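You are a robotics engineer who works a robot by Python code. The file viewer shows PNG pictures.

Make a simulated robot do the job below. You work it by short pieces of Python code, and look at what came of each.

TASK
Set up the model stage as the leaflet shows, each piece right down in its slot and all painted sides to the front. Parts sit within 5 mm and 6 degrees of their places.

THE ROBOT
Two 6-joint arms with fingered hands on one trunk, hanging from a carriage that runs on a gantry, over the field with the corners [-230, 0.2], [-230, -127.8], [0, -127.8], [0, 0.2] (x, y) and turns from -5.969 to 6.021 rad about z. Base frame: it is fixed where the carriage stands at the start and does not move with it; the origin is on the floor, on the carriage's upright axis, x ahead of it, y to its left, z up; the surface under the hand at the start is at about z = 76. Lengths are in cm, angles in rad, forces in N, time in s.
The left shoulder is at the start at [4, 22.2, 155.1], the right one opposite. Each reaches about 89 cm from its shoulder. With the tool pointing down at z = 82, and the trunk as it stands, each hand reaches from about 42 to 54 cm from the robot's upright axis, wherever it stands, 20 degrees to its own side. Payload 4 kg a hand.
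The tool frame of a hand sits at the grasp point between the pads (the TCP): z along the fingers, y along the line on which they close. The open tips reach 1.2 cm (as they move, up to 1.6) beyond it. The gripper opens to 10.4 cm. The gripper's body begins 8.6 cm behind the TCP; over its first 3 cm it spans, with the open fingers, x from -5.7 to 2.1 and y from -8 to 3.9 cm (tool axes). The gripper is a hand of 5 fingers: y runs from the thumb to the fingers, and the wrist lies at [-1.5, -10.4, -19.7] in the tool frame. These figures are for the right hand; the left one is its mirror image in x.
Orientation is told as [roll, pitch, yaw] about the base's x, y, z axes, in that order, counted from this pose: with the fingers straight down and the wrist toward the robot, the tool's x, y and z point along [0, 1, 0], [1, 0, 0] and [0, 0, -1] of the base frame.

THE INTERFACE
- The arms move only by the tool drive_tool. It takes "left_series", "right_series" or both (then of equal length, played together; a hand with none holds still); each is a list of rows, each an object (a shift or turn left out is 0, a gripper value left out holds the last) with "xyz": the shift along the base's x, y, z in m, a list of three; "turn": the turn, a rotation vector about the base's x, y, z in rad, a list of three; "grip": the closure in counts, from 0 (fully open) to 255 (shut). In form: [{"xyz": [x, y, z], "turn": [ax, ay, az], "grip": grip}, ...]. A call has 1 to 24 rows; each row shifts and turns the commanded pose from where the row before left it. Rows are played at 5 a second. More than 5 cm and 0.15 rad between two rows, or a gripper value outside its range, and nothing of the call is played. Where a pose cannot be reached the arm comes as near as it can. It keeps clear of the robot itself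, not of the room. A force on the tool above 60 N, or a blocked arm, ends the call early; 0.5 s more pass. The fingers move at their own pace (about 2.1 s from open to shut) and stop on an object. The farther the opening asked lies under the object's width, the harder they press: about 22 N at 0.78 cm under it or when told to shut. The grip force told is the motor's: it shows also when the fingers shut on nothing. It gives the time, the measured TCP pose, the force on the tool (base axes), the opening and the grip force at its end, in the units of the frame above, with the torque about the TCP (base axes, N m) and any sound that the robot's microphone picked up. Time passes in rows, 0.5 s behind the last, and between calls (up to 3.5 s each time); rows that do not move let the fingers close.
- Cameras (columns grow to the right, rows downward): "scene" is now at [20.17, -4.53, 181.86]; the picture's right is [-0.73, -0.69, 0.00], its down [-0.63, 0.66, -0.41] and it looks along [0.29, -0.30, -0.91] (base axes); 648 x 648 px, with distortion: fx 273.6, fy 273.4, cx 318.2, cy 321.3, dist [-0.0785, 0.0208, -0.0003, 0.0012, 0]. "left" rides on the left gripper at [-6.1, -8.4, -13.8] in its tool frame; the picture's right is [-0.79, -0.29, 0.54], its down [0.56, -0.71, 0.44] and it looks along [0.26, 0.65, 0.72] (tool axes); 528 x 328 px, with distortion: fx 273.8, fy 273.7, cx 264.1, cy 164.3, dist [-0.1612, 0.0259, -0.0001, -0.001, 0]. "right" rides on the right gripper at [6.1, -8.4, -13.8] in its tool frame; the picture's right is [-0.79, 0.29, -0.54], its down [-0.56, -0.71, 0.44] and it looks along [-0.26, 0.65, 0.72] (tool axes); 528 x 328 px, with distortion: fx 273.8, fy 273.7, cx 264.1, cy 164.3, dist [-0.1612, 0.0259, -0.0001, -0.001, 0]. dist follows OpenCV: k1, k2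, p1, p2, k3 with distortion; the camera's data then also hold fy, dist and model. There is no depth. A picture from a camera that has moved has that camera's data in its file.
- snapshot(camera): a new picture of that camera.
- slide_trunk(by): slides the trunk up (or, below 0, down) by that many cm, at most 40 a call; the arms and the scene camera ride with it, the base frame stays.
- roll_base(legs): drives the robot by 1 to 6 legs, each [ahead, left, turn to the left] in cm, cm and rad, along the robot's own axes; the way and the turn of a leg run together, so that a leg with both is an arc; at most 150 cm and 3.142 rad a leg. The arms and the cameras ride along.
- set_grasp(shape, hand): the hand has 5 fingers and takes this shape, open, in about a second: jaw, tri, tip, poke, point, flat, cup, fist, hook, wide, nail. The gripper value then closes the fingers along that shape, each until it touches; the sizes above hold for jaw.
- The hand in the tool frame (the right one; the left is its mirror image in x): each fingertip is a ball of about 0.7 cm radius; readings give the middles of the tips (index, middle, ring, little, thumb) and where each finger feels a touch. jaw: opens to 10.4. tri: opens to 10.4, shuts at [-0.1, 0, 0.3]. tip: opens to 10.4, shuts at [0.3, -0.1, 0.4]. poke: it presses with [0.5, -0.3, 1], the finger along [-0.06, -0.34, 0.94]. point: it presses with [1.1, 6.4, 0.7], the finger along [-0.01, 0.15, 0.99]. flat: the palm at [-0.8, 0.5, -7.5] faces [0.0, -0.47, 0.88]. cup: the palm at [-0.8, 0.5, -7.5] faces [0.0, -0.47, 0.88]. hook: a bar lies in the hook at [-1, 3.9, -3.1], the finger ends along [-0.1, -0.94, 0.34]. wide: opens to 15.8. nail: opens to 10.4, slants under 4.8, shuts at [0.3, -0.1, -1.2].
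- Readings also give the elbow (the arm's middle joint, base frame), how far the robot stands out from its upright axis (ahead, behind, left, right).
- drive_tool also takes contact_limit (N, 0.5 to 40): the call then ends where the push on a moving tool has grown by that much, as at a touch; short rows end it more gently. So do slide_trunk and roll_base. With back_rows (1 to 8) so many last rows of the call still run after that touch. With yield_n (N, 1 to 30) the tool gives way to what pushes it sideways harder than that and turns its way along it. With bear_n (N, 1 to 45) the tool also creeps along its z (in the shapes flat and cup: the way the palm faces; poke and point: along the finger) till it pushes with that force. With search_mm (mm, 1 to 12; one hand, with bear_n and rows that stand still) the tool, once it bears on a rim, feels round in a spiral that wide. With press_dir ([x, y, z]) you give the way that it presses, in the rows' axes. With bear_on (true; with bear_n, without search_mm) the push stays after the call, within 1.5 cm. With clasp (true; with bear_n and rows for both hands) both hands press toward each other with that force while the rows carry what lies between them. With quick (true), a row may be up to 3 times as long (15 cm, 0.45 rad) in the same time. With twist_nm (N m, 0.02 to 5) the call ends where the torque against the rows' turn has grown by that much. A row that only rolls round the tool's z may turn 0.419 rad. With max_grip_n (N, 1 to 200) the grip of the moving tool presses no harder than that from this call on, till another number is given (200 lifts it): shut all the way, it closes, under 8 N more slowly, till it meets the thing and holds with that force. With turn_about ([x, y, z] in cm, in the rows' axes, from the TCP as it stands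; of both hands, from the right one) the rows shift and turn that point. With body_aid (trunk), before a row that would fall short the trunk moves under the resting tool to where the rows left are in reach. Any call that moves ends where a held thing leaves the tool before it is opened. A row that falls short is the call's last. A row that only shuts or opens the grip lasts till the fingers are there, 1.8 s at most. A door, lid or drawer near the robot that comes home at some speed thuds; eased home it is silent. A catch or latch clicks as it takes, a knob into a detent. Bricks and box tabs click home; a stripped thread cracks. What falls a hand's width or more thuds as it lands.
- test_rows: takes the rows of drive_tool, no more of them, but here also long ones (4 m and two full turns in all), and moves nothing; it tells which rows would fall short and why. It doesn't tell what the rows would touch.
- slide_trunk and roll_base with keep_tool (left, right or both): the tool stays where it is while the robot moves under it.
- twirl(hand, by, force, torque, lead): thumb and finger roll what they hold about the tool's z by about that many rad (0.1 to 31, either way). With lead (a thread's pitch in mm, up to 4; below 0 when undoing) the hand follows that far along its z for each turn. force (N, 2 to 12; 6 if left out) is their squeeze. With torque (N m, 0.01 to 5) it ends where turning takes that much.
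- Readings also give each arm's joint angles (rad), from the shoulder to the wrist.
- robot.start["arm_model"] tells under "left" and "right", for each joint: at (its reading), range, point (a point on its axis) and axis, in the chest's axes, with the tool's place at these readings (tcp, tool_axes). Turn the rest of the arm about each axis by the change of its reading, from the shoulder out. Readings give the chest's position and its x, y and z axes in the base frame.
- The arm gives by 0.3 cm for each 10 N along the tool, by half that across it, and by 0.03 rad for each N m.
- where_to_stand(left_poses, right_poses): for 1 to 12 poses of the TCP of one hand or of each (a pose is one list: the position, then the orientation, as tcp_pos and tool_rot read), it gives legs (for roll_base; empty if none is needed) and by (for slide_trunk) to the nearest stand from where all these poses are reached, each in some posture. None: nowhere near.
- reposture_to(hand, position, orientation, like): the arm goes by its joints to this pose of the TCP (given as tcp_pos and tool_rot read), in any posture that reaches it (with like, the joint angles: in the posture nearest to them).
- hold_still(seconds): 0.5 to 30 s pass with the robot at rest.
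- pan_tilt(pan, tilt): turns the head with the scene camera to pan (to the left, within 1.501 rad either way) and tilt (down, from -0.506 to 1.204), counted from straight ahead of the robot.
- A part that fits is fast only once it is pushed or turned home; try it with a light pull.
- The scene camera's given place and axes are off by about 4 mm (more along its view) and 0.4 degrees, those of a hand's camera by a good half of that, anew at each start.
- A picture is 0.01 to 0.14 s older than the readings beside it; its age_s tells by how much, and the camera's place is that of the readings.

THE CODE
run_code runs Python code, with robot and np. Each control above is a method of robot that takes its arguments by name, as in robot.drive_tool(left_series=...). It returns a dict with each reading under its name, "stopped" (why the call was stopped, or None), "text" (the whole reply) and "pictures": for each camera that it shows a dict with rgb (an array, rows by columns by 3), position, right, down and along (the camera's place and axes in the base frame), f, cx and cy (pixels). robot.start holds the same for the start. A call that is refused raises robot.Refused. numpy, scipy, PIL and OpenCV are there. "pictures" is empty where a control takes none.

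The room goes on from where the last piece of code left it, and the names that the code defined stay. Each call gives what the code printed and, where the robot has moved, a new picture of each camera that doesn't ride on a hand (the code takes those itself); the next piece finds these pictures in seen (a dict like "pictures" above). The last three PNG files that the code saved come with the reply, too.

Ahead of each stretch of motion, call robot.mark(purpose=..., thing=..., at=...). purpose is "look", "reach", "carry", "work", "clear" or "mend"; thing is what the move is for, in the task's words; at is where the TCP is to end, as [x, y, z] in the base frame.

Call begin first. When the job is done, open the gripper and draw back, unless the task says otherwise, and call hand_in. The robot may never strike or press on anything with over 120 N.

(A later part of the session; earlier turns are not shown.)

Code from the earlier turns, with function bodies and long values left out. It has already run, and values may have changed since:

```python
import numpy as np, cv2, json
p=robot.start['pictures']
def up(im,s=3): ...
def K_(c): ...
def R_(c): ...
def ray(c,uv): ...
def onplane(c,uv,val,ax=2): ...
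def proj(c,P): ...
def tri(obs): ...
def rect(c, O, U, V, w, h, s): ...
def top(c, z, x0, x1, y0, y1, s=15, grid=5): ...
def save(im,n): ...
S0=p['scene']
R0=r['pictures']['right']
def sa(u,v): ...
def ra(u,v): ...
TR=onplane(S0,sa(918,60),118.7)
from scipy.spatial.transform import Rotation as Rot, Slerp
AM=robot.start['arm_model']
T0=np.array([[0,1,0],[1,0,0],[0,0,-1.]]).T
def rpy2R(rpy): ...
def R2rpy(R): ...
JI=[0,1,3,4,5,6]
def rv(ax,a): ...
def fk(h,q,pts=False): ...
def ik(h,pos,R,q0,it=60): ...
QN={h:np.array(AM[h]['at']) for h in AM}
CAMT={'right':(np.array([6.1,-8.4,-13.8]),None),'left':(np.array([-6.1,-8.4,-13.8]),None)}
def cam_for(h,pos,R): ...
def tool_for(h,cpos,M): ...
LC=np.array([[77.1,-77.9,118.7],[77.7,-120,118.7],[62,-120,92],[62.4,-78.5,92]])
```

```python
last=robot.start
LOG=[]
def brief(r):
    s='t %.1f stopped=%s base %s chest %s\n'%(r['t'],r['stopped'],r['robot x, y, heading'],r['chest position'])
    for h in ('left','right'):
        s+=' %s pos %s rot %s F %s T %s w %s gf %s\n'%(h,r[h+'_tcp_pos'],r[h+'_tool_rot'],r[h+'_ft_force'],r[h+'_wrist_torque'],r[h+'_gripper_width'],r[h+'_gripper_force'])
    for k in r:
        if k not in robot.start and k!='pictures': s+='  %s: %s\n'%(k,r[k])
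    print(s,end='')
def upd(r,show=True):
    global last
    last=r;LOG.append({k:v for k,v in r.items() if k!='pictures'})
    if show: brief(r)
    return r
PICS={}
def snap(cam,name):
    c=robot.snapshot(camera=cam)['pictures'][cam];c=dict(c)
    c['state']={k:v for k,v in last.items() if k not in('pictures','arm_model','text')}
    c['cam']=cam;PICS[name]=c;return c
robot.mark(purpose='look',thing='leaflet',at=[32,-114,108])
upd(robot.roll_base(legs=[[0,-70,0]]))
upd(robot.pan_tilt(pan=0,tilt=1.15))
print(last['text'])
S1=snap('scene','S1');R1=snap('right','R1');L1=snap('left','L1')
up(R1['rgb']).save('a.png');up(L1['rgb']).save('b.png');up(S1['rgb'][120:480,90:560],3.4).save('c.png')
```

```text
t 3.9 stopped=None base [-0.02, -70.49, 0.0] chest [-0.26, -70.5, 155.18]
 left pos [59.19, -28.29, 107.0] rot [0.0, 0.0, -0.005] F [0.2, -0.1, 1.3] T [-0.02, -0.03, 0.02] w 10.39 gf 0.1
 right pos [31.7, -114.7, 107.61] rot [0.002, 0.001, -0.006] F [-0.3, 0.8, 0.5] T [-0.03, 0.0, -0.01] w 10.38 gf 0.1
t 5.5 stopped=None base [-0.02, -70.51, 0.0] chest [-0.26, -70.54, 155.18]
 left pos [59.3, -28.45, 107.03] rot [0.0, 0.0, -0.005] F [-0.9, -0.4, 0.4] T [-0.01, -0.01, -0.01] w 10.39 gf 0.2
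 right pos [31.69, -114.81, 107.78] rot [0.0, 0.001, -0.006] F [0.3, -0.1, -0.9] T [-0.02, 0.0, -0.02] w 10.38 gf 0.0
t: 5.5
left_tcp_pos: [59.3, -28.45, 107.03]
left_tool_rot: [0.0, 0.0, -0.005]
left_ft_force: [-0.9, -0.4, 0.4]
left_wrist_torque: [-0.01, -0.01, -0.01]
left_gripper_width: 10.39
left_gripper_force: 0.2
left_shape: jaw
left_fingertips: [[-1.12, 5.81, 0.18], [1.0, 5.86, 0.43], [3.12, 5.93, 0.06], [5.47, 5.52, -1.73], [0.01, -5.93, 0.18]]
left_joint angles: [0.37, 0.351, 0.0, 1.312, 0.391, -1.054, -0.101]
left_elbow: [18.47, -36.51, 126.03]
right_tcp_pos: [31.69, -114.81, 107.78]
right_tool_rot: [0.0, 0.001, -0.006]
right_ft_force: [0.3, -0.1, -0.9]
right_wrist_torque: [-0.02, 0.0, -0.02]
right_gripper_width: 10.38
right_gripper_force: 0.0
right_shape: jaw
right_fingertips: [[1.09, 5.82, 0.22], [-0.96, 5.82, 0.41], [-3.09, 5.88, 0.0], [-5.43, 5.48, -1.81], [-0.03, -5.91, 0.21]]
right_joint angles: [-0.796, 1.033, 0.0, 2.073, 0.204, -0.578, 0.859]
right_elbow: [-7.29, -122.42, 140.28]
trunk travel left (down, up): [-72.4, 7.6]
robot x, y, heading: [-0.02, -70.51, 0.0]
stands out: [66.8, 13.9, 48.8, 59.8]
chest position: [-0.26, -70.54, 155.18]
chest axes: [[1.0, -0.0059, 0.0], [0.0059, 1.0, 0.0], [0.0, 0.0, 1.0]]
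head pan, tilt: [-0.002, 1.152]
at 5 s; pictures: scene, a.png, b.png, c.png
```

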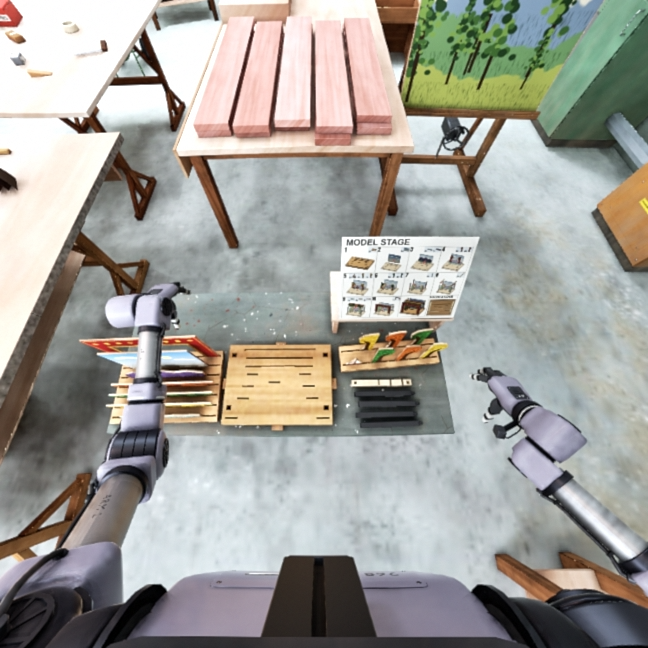

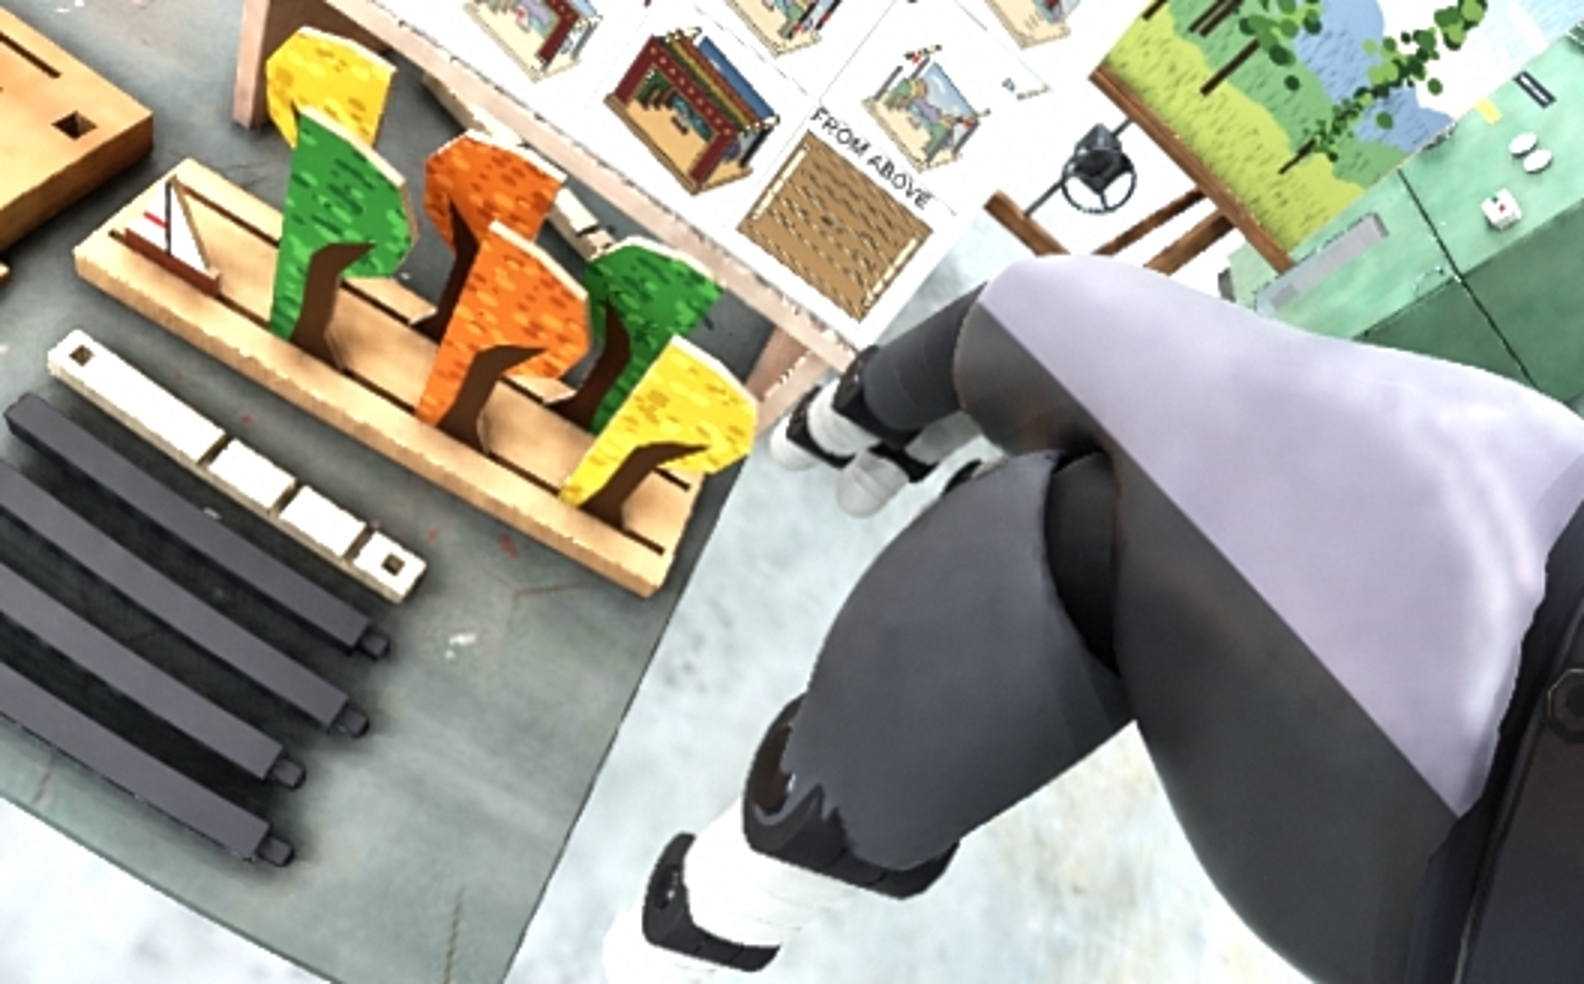

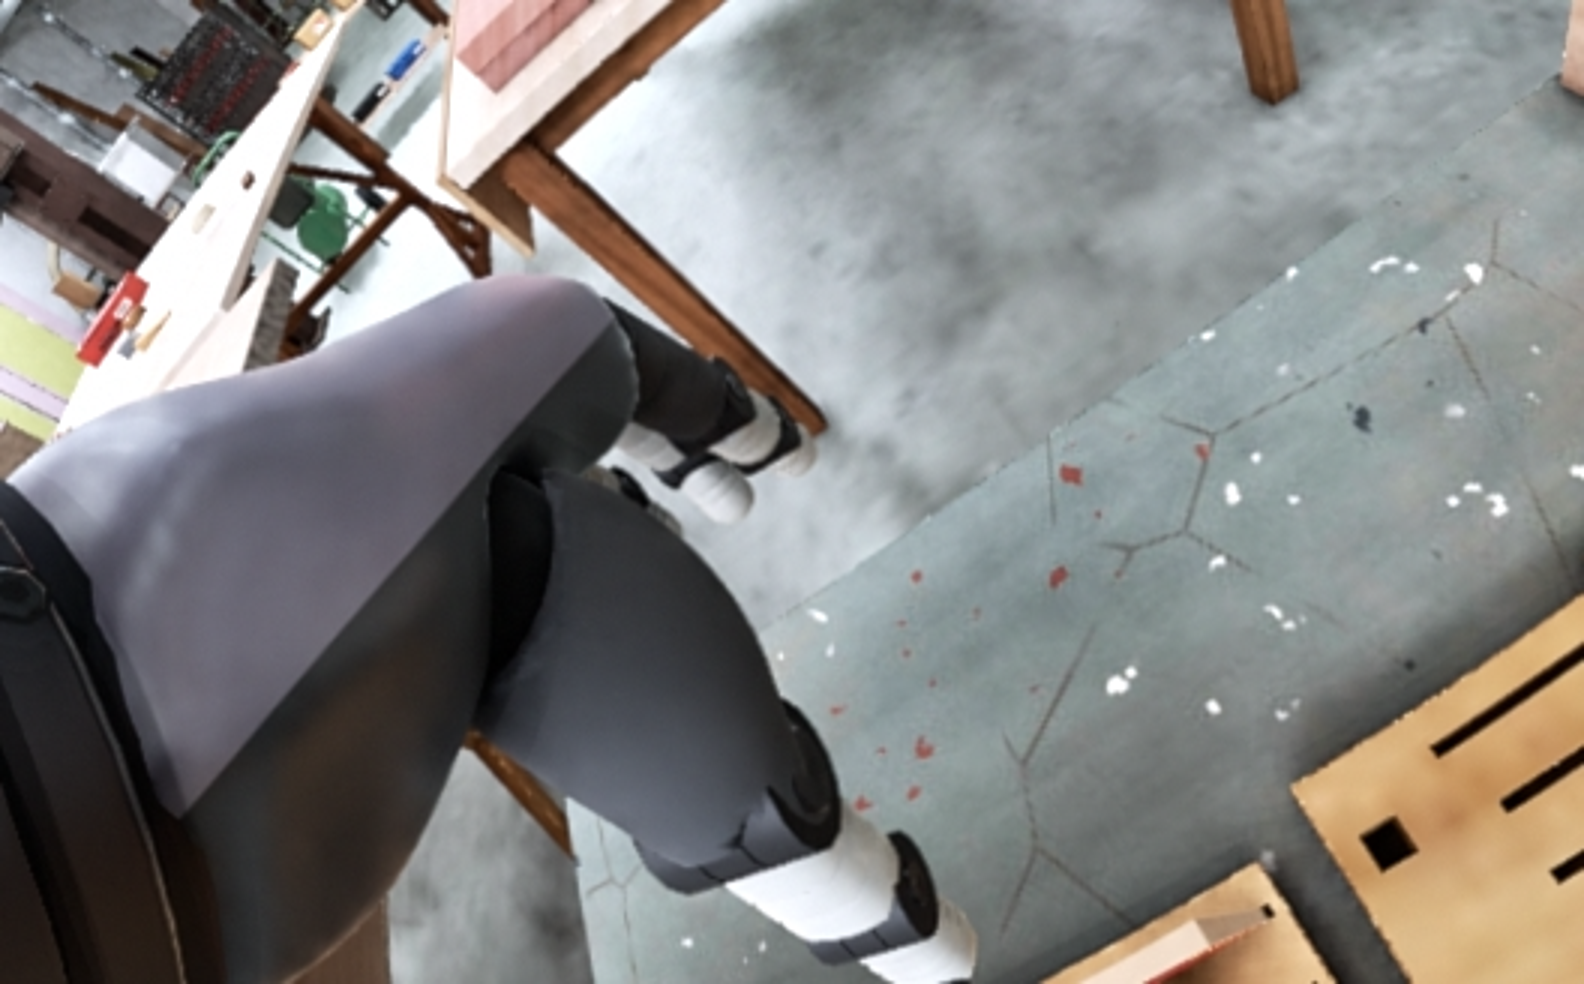

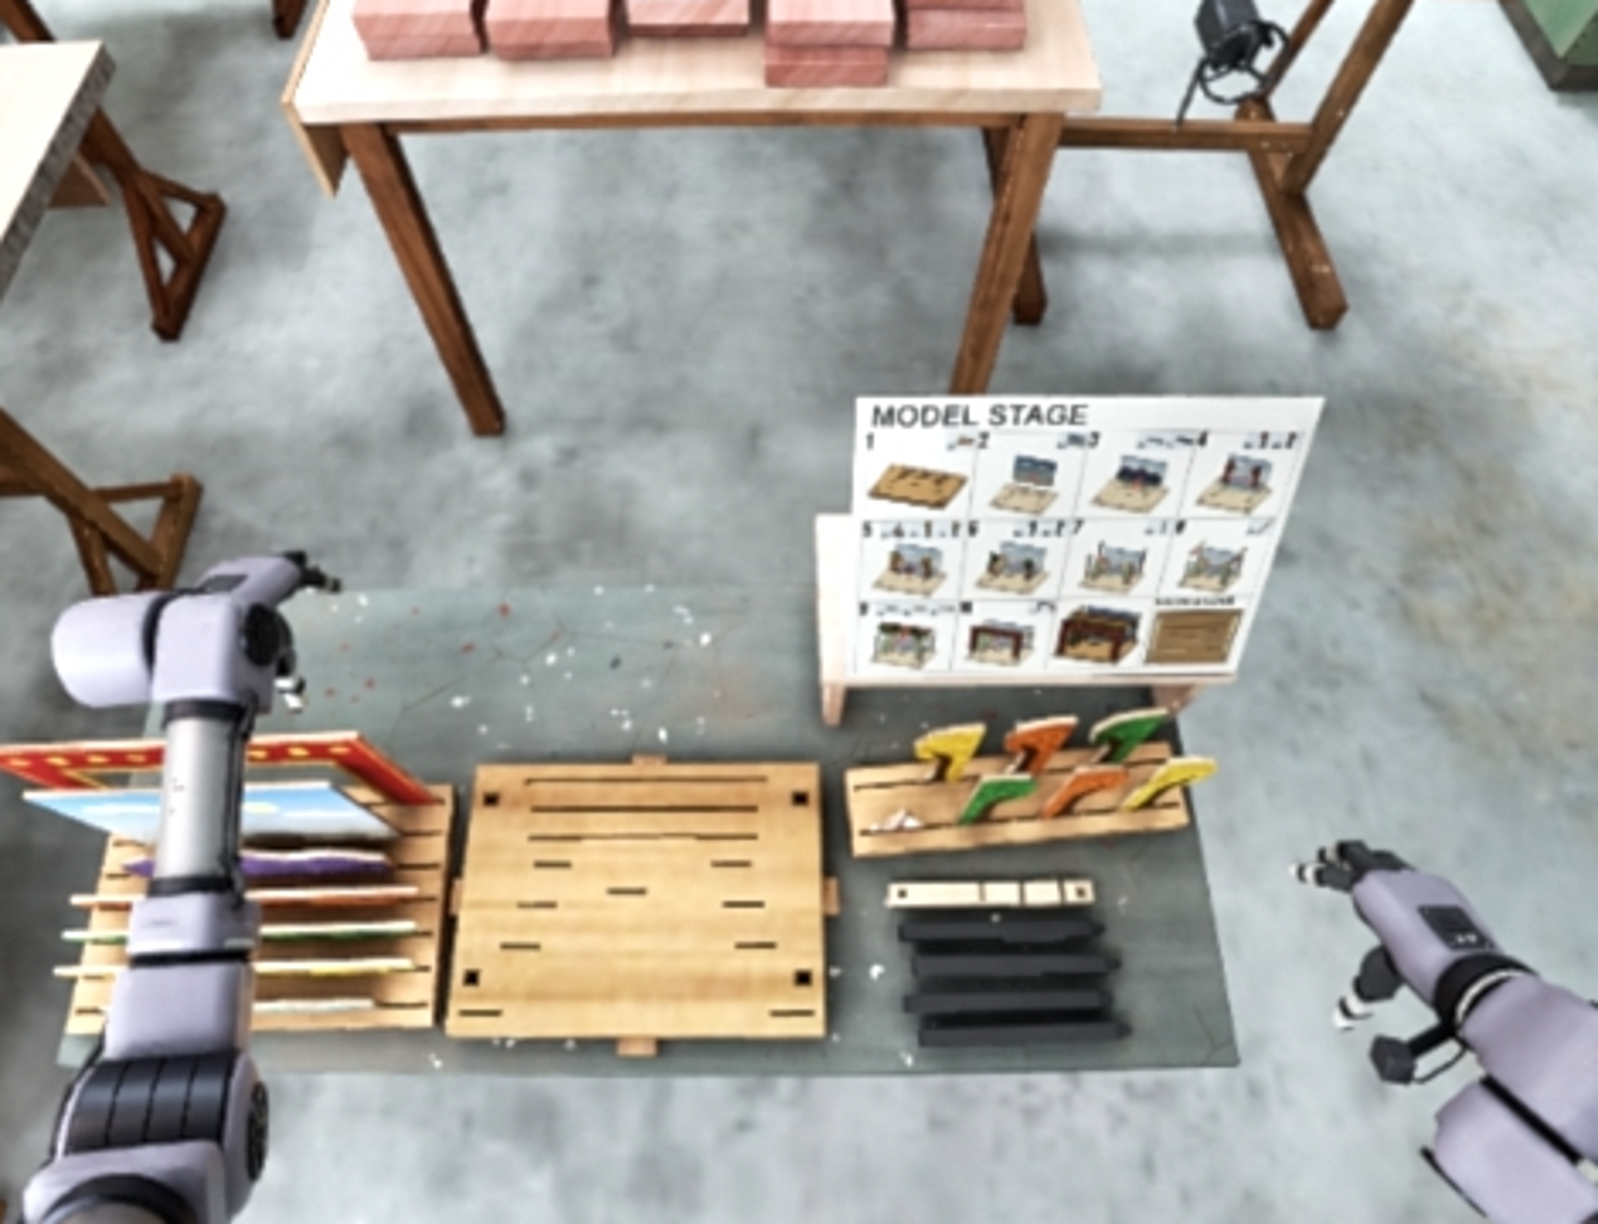

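```python
def cur(h): return np.array(last[h+'_tcp_pos'],float),rpy2R(last[h+'_tool_rot'])
def chest():
    return np.array(last['chest position'],float),np.array(last['chest axes'],float).T
def fkw(h,q=None):
    q=last[h+'_joint angles'] if q is None else q
    c,Rc=chest();P,R=fk(h,q);return c+Rc@P,Rc@R
CMD={}   # commanded pose per hand, as far as known
def start_pose(h):
    pm,Rm=cur(h)
    return pm,Rm
def dense(P0,R0,wps,blend=3.0):
    # polyline with rounded corners -> dense poses
    Ps=[np.array(P0,float)]+[np.array(w[0],float) for w in wps]
    Rs=[R0]
    for w in wps: Rs.append(w[1] if w[1] is not None else Rs[-1])
    seg=[max(np.linalg.norm(Ps[i+1]-Ps[i]),30*Rot.from_matrix(Rs[i+1]@Rs[i].T).magnitude(),1e-3) for i in range(len(wps))]
    S=np.r_[0,np.cumsum(seg)];sl=Slerp(S,Rot.from_matrix(np.array(Rs)));Ps=np.array(Ps)
    def lin(s): return np.array([np.interp(s,S,Ps[:,k]) for k in range(3)])
    def f(s):
        s=min(max(s,0),S[-1]);P=lin(s)
        for i in range(1,len(S)-1):
            b=min(blend,seg[i-1]/2,seg[i]/2)
            if b>0 and abs(s-S[i])<b:
                t=(s-S[i]+b)/(2*b);P=(1-t)**2*lin(S[i]-b)+2*t*(1-t)*Ps[i]+t*t*lin(S[i]+b)
        return P,sl([s]).as_matrix()[0]
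    return f,S[-1]
def prof(n):
    w=np.ones(n)
    if n>=3: w[0]=w[-1]=0.5
    if n>=7: w[0]=w[-1]=0.35;w[1]=w[-2]=0.75
    return np.cumsum(w)/w.sum(),w.max()/w.sum()
def plan(moves,step=4.0,blend=3.0,n=None,starts=None):
    fs={}
    for h,w in moves.items():
        P0,R0_=(starts[h] if starts and h in starts else start_pose(h));fs[h]=(dense(P0,R0_,w,blend),P0,R0_)
    L=max(v[0][1] for v in fs.values())
    if n is None:
        n=1
        while prof(n)[1]*L>step:n+=1
    u=prof(n)[0];out={};poses={}
    for h,((f,Lh),P,R) in fs.items():
        rows=[];ps=[]
        for k in range(n):
            P2,R2=f(u[k]*Lh)
            rows.append({'xyz':((P2-P)/100).tolist(),'turn':Rot.from_matrix(R2@R.T).as_rotvec().tolist()});P,R=P2,R2;ps.append((P,R))
        out[h]=rows;poses[h]=ps
    return out,poses
def check(poses,verbose=False):
    c,Rc=chest();ok=True
    for h,ps in poses.items():
        q=np.array(last[h+'_joint angles']);mm=9;me=0;md=0
        for P,R in ps:
            q2,e,mg=ik(h,Rc.T@(P-c),Rc.T@R,q);md=max(md,np.abs(q2-q).max());q=q2;mm=min(mm,mg);me=max(me,e)
            if verbose:print(P.round(1),q.round(2),round(e,2))
        print(' check',h,'n',len(ps),'min margin %.2f max err %.2f max dq %.2f'%(mm,me,md),'q_end',q.round(2))
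        ok&=me<0.3
    return ok
def go(moves,grip=None,step=4.0,blend=3.0,n=None,dry=False,tail=0,force=False,starts=None,**kw):
    rows,poses=plan(moves,step,blend,n,starts)
    ok=check(poses)
    for h in rows:
        if grip and h in grip:
            g=grip[h]
            if callable(g):
                for k,r_ in enumerate(rows[h]):
                    v=g(k,len(rows[h]))
                    if v is not None:r_['grip']=int(v)
            else: rows[h][0]['grip']=int(g)
        rows[h]+=[{'xyz':[0,0,0]} for _ in range(tail)]
    if dry:
        if len(rows[h])<=24: print(robot.test_rows(**{h+'_series':v for h,v in rows.items()})['text'])
        return
    if not ok and not force: raise RuntimeError('not reachable')
    N=len(rows[h])
    for a in range(0,N,24):
        r_=robot.drive_tool(**{h+'_series':v[a:a+24] for h,v in rows.items()},**kw)
        upd(r_,show=(a+24>=N or r_['stopped'] is not None))
        if r_['stopped']:break
    for h in rows:
        CMD[h]=poses[h][-1]
        P,R=cur(h);print('  err',h,(P-CMD[h][0]).round(2),Rot.from_matrix(R@CMD[h][1].T).as_rotvec().round(3),'fk',(fkw(h)[0]-CMD[h][0]).round(2))
    return r_
M=np.array([[0,-1,0],[-0.49,0,-0.872],[0.872,0,-0.49]]);M/=np.linalg.norm(M,axis=1,keepdims=True)
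pB,RB=tool_for('right',[46,-122,118.8],M)
print(pB)
robot.mark(purpose='look',thing='leaflet',at=pB.round(1).tolist())
go({'right':[(pB,RB)]},dry=True)
go({'right':[(pB,RB)]})
R2=snap('right','R2');up(R2['rgb']).save('a.png')
```

```text
[  58.94152182 -121.91092503  107.35886462]
 check right n 9 min margin 0.41 max err 0.01 max dq 0.24 q_end [ 0.42  0.67  0.    0.81  1.77 -0.74 -0.66]
every row is in reach
right fingertips at the last pose, as now bent (base frame): [[64.4, -122.5, 109.5], [64.4, -124.1, 108.1], [64.1, -126.0, 107.1], [62.9, -128.7, 106.9], [53.6, -120.0, 105.4]]
 check right n 9 min margin 0.41 max err 0.01 max dq 0.24 q_end [ 0.42  0.67  0.    0.81  1.77 -0.74 -0.66]
t 7.8 stopped=None base [-0.02, -70.51, 0.0] chest [-0.26, -70.54, 155.18]
 left pos [59.3, -28.45, 107.02] rot [0.0, 0.0, -0.005] F [-0.4, -0.4, 0.7] T [-0.01, 0.01, -0.03] w 10.39 gf 0.2
 right pos [58.79, -121.75, 107.31] rot [0.696, -0.302, -0.304] F [-0.5, 0.2, -0.2] T [0.03, -0.04, -0.02] w 10.38 gf 0.1
  right joints allow a turn about the tool's z of: [0.0, 0.0]
  err right [-0.15  0.16 -0.05] [ 0.    -0.002  0.004] fk [-0.08  0.2   0.04]
at 8 s; pictures: scene, a.png
```

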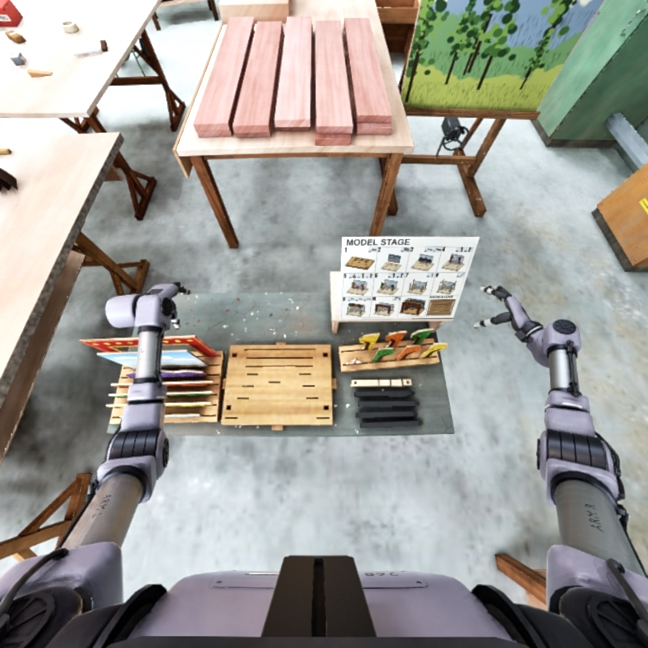

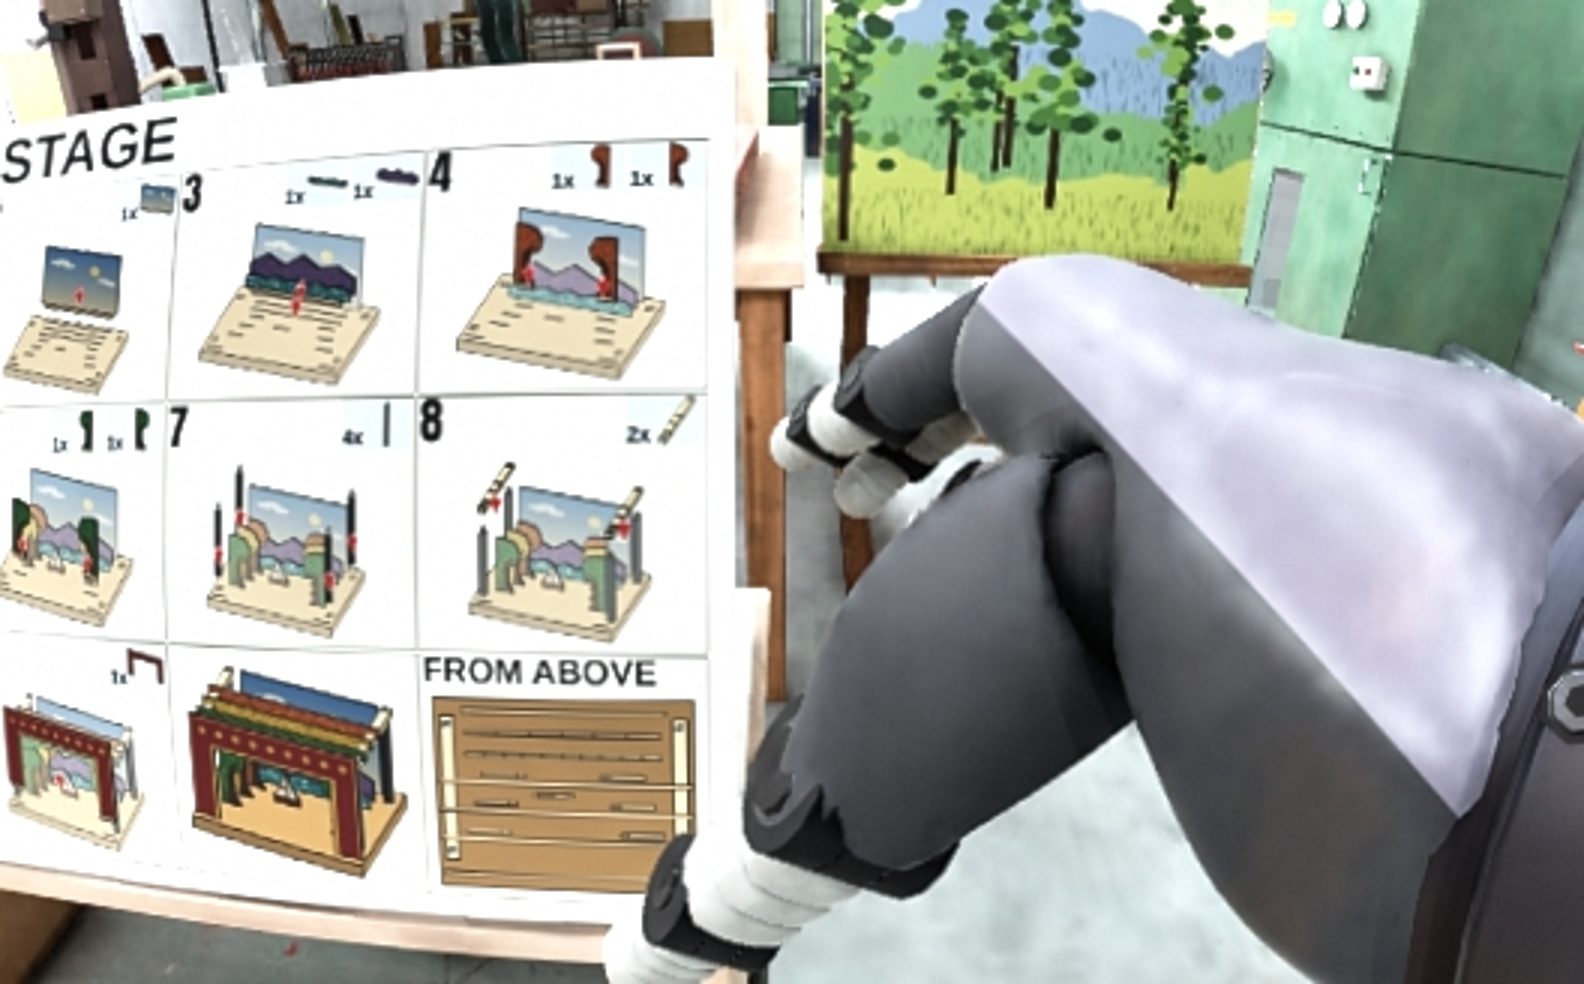

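```python
def snapavg(cam,name,n=4):
    c=snap(cam,name);acc=c['rgb'].astype(np.float32)
    for i in range(n-1): acc+=robot.snapshot(camera=cam)['pictures'][cam]['rgb']
    c['rgb']=np.clip(acc/n+.5,0,255).astype(np.uint8);return c
def crop(c,u0,v0,u1,v1,s,gamma=1):
    im=cv2.resize(c['rgb'][v0:v1,u0:u1],None,fx=s,fy=s,interpolation=cv2.INTER_CUBIC)
    if gamma!=1: im=(255*(im/255.)**gamma).astype(np.uint8)
    return im
R2=snapavg('right','R2',6)
save(crop(R2,0,125,245,305,6.5,0.8),'a.png')
pA,RA=tool_for('right',[46,-102,118.8],M)
robot.mark(purpose='look',thing='leaflet',at=pA.round(1).tolist())
go({'right':[(pA,RA)]})
R3=snapavg('right','R3',6);up(R3['rgb']).save('b.png')
save(crop(R3,40,125,285,305,6.5,0.8),'c.png')
```

```text
check right n 6 min margin 0.72 max err 0.01 max dq 0.20 q_end [ 0.12  0.32  0.    1.48  0.89 -0.55  0.09]
t 9.4 stopped=None base [-0.02, -70.52, 0.0] chest [-0.26, -70.55, 155.18]
 left pos [59.31, -28.46, 107.03] rot [0.0, 0.0, -0.005] F [-0.3, 0.0, -0.2] T [-0.02, 0.01, -0.01] w 10.39 gf 0.1
 right pos [58.98, -101.97, 107.46] rot [0.694, -0.303, -0.315] F [-0.5, 0.6, -0.8] T [0.0, 0.04, 0.0] w 10.38 gf 0.1
  right joints allow a turn about the tool's z of: [2.967, -1.222]
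  err right [ 0.04 -0.06  0.1 ] [-0.002 -0.003 -0.008] fk [ 0.04 -0.06  0.16]
at 9 s; pictures: scene, a.png, b.png, c.png
```

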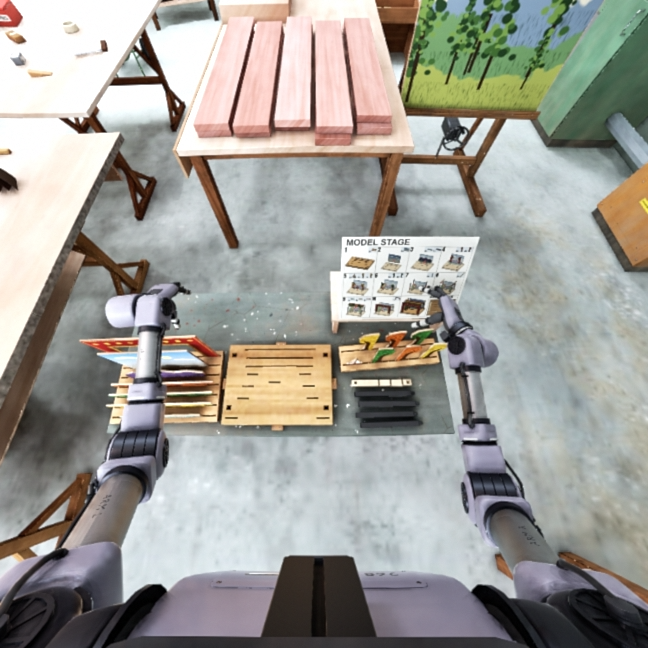

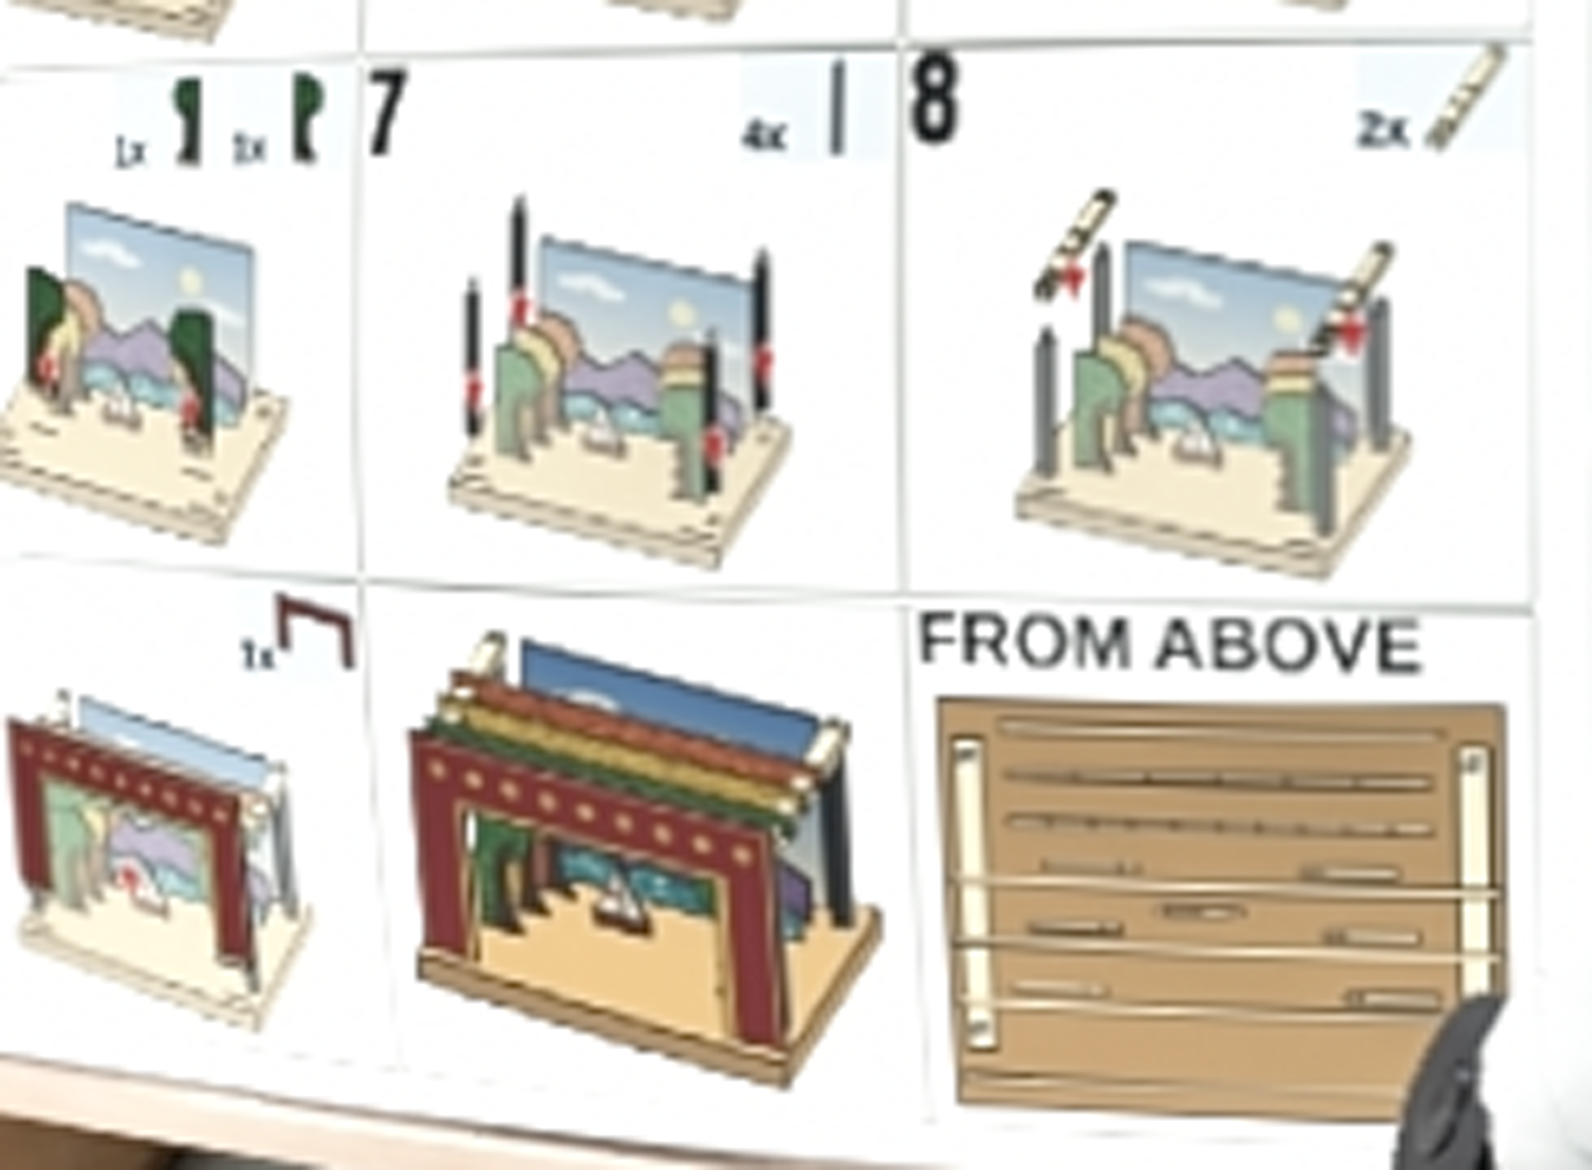

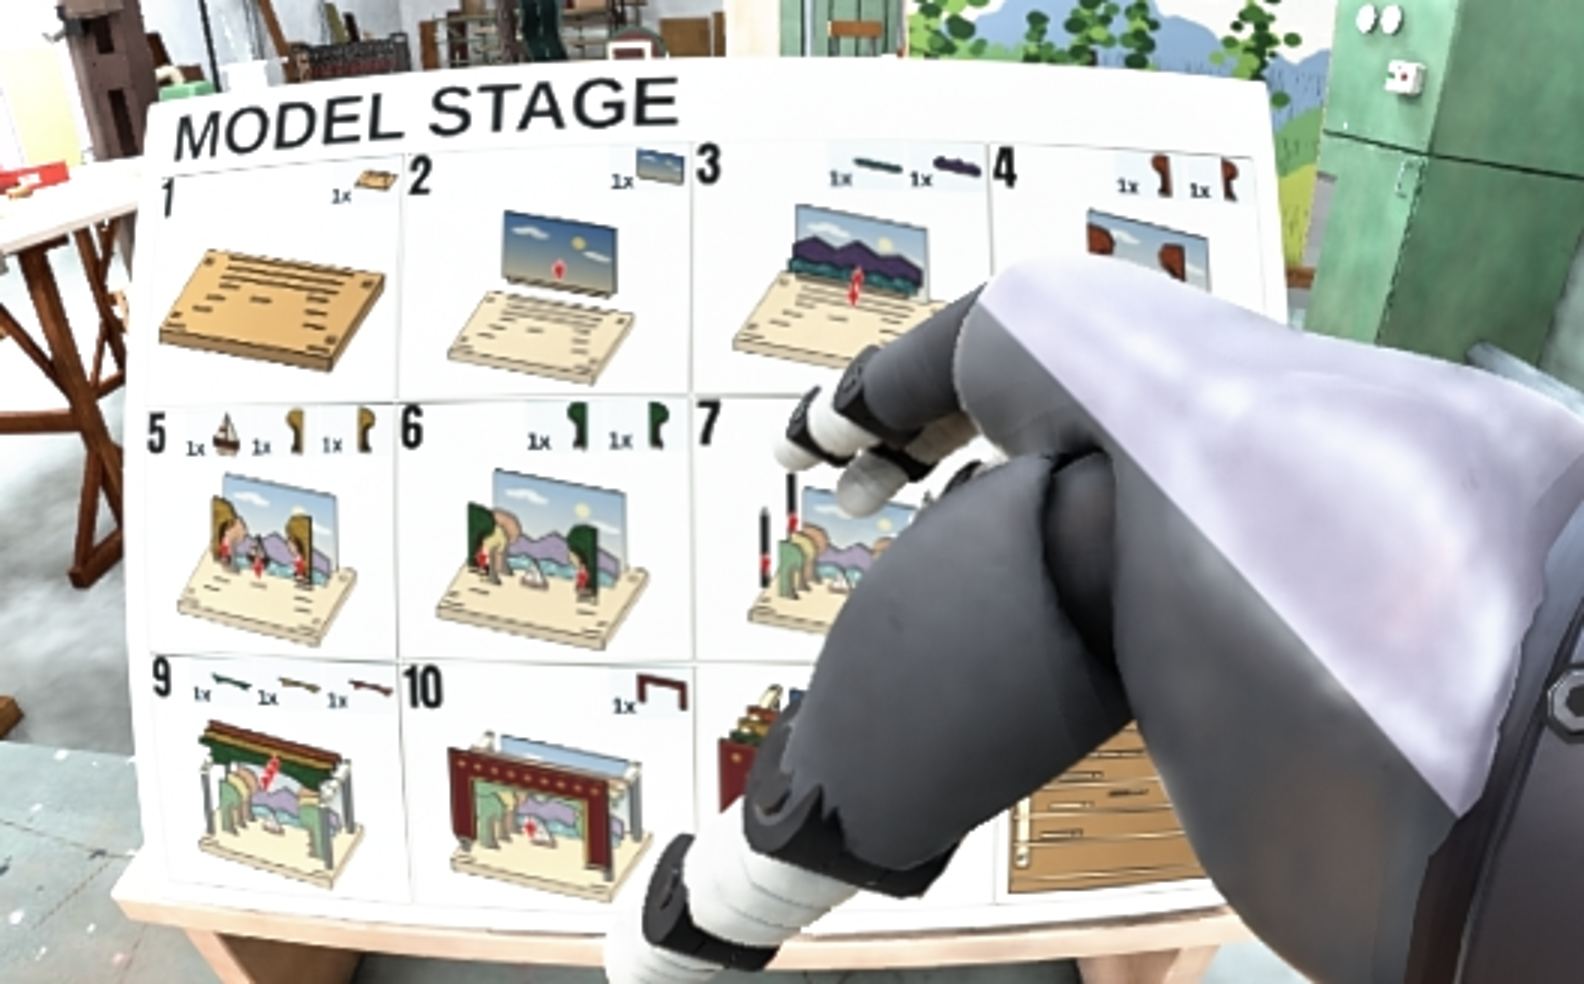

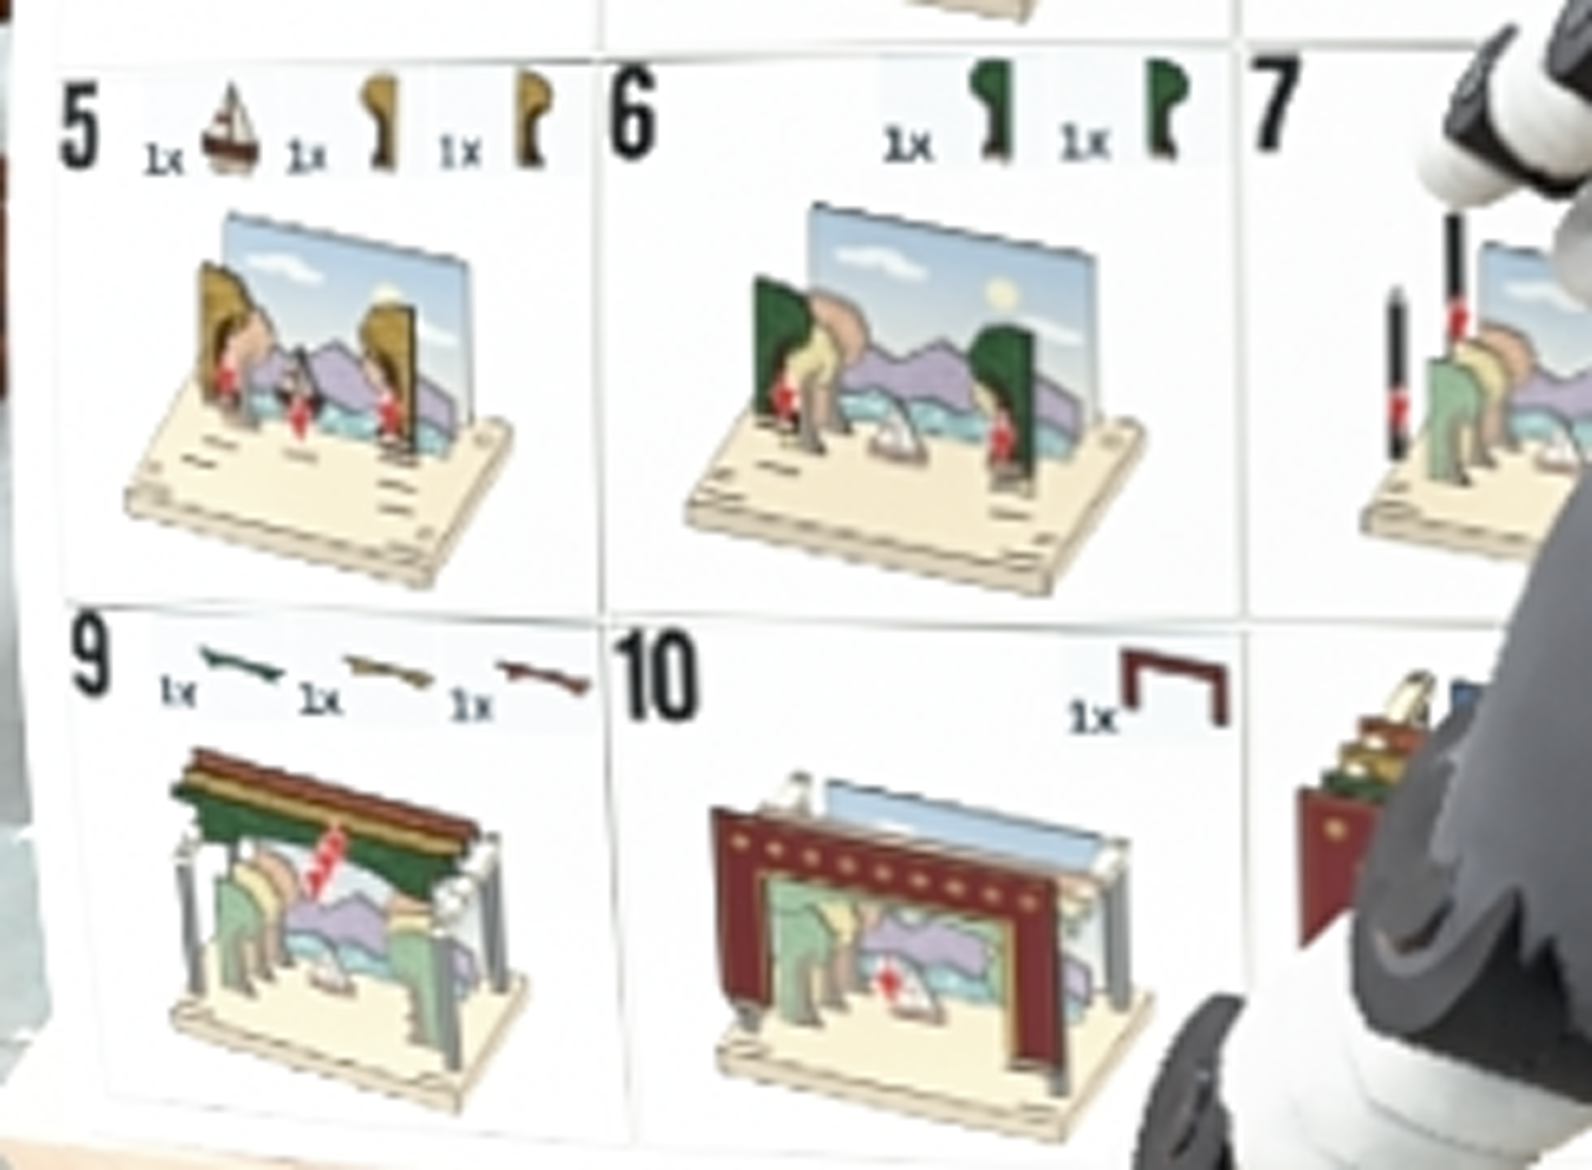

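```python
S0=dict(S0);R0=dict(R0)
S0['cam']='scene';R0['cam']='right';st0={k:v for k,v in robot.start.items() if k not in('pictures','arm_model','text')}
S0['state']=st0;R0['state']=st0;PICS['S0']=S0;PICS['R0']=R0
L0=dict(p['left']);L0['cam']='left';L0['state']=st0;PICS['L0']=L0
S1=snapavg('scene','S1',6);L1=snapavg('left','L1',4)
for n,c in PICS.items():
    h=c['cam']
    if h=='scene':continue
    st=c['state'];Rt=rpy2R(st[h+'_tool_rot'])
    P,R=fk(h,st[h+'_joint angles']);Rc=np.array(st['chest axes']).T;P=Rc@P+st['chest position'];R=Rc@R
    print(n,(Rt.T@(c['position']-np.array(st[h+'_tcp_pos']))).round(2),Rot.from_matrix(R_(c)@Rt@CAMT[h][1].T).as_rotvec().round(4),'| fk',(R.T@(c['position']-P)).round(2),Rot.from_matrix(R_(c)@R@CAMT[h][1].T).as_rotvec().round(4))
save(top(S1,79,20,65,-122,-30,16),'a.png')
save(top(R1,79,20,75,-122,-70,22),'b.png')
save(crop(R0,0,0,230,290,5),'c.png')
```

```text
R1 [  6.19  -8.33 -13.81] [ 0.004  -0.0019 -0.0006] | fk [  6.07  -8.29 -13.79] [ 0.0046 -0.0016  0.0008]
L1 [ -5.85  -8.38 -13.8 ] [ 0.0003 -0.0004 -0.0003] | fk [ -5.99  -8.3  -13.76] [ 0.0005  0.0009 -0.0002]
R2 [  6.19  -8.25 -13.71] [ 0.0031 -0.0009 -0.0004] | fk [  6.09  -8.33 -13.71] [0.0033 0.0001 0.0013]
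R3 [  6.09  -8.35 -13.81] [ 0.0047 -0.0025  0.0006] | fk [  6.01  -8.38 -13.78] [ 0.003  -0.0006 -0.0008]
R0 [  6.26  -8.38 -13.75] [0. 0. 0.] | fk [  6.32  -8.29 -13.85] [ 0.0014 -0.0008  0.0014]
L0 [ -5.97  -8.52 -13.68] [0. 0. 0.] | fk [ -6.02  -8.36 -13.83] [ 0.0012 -0.0003 -0.001 ]
at 9 s; pictures: a.png, b.png, c.png
```

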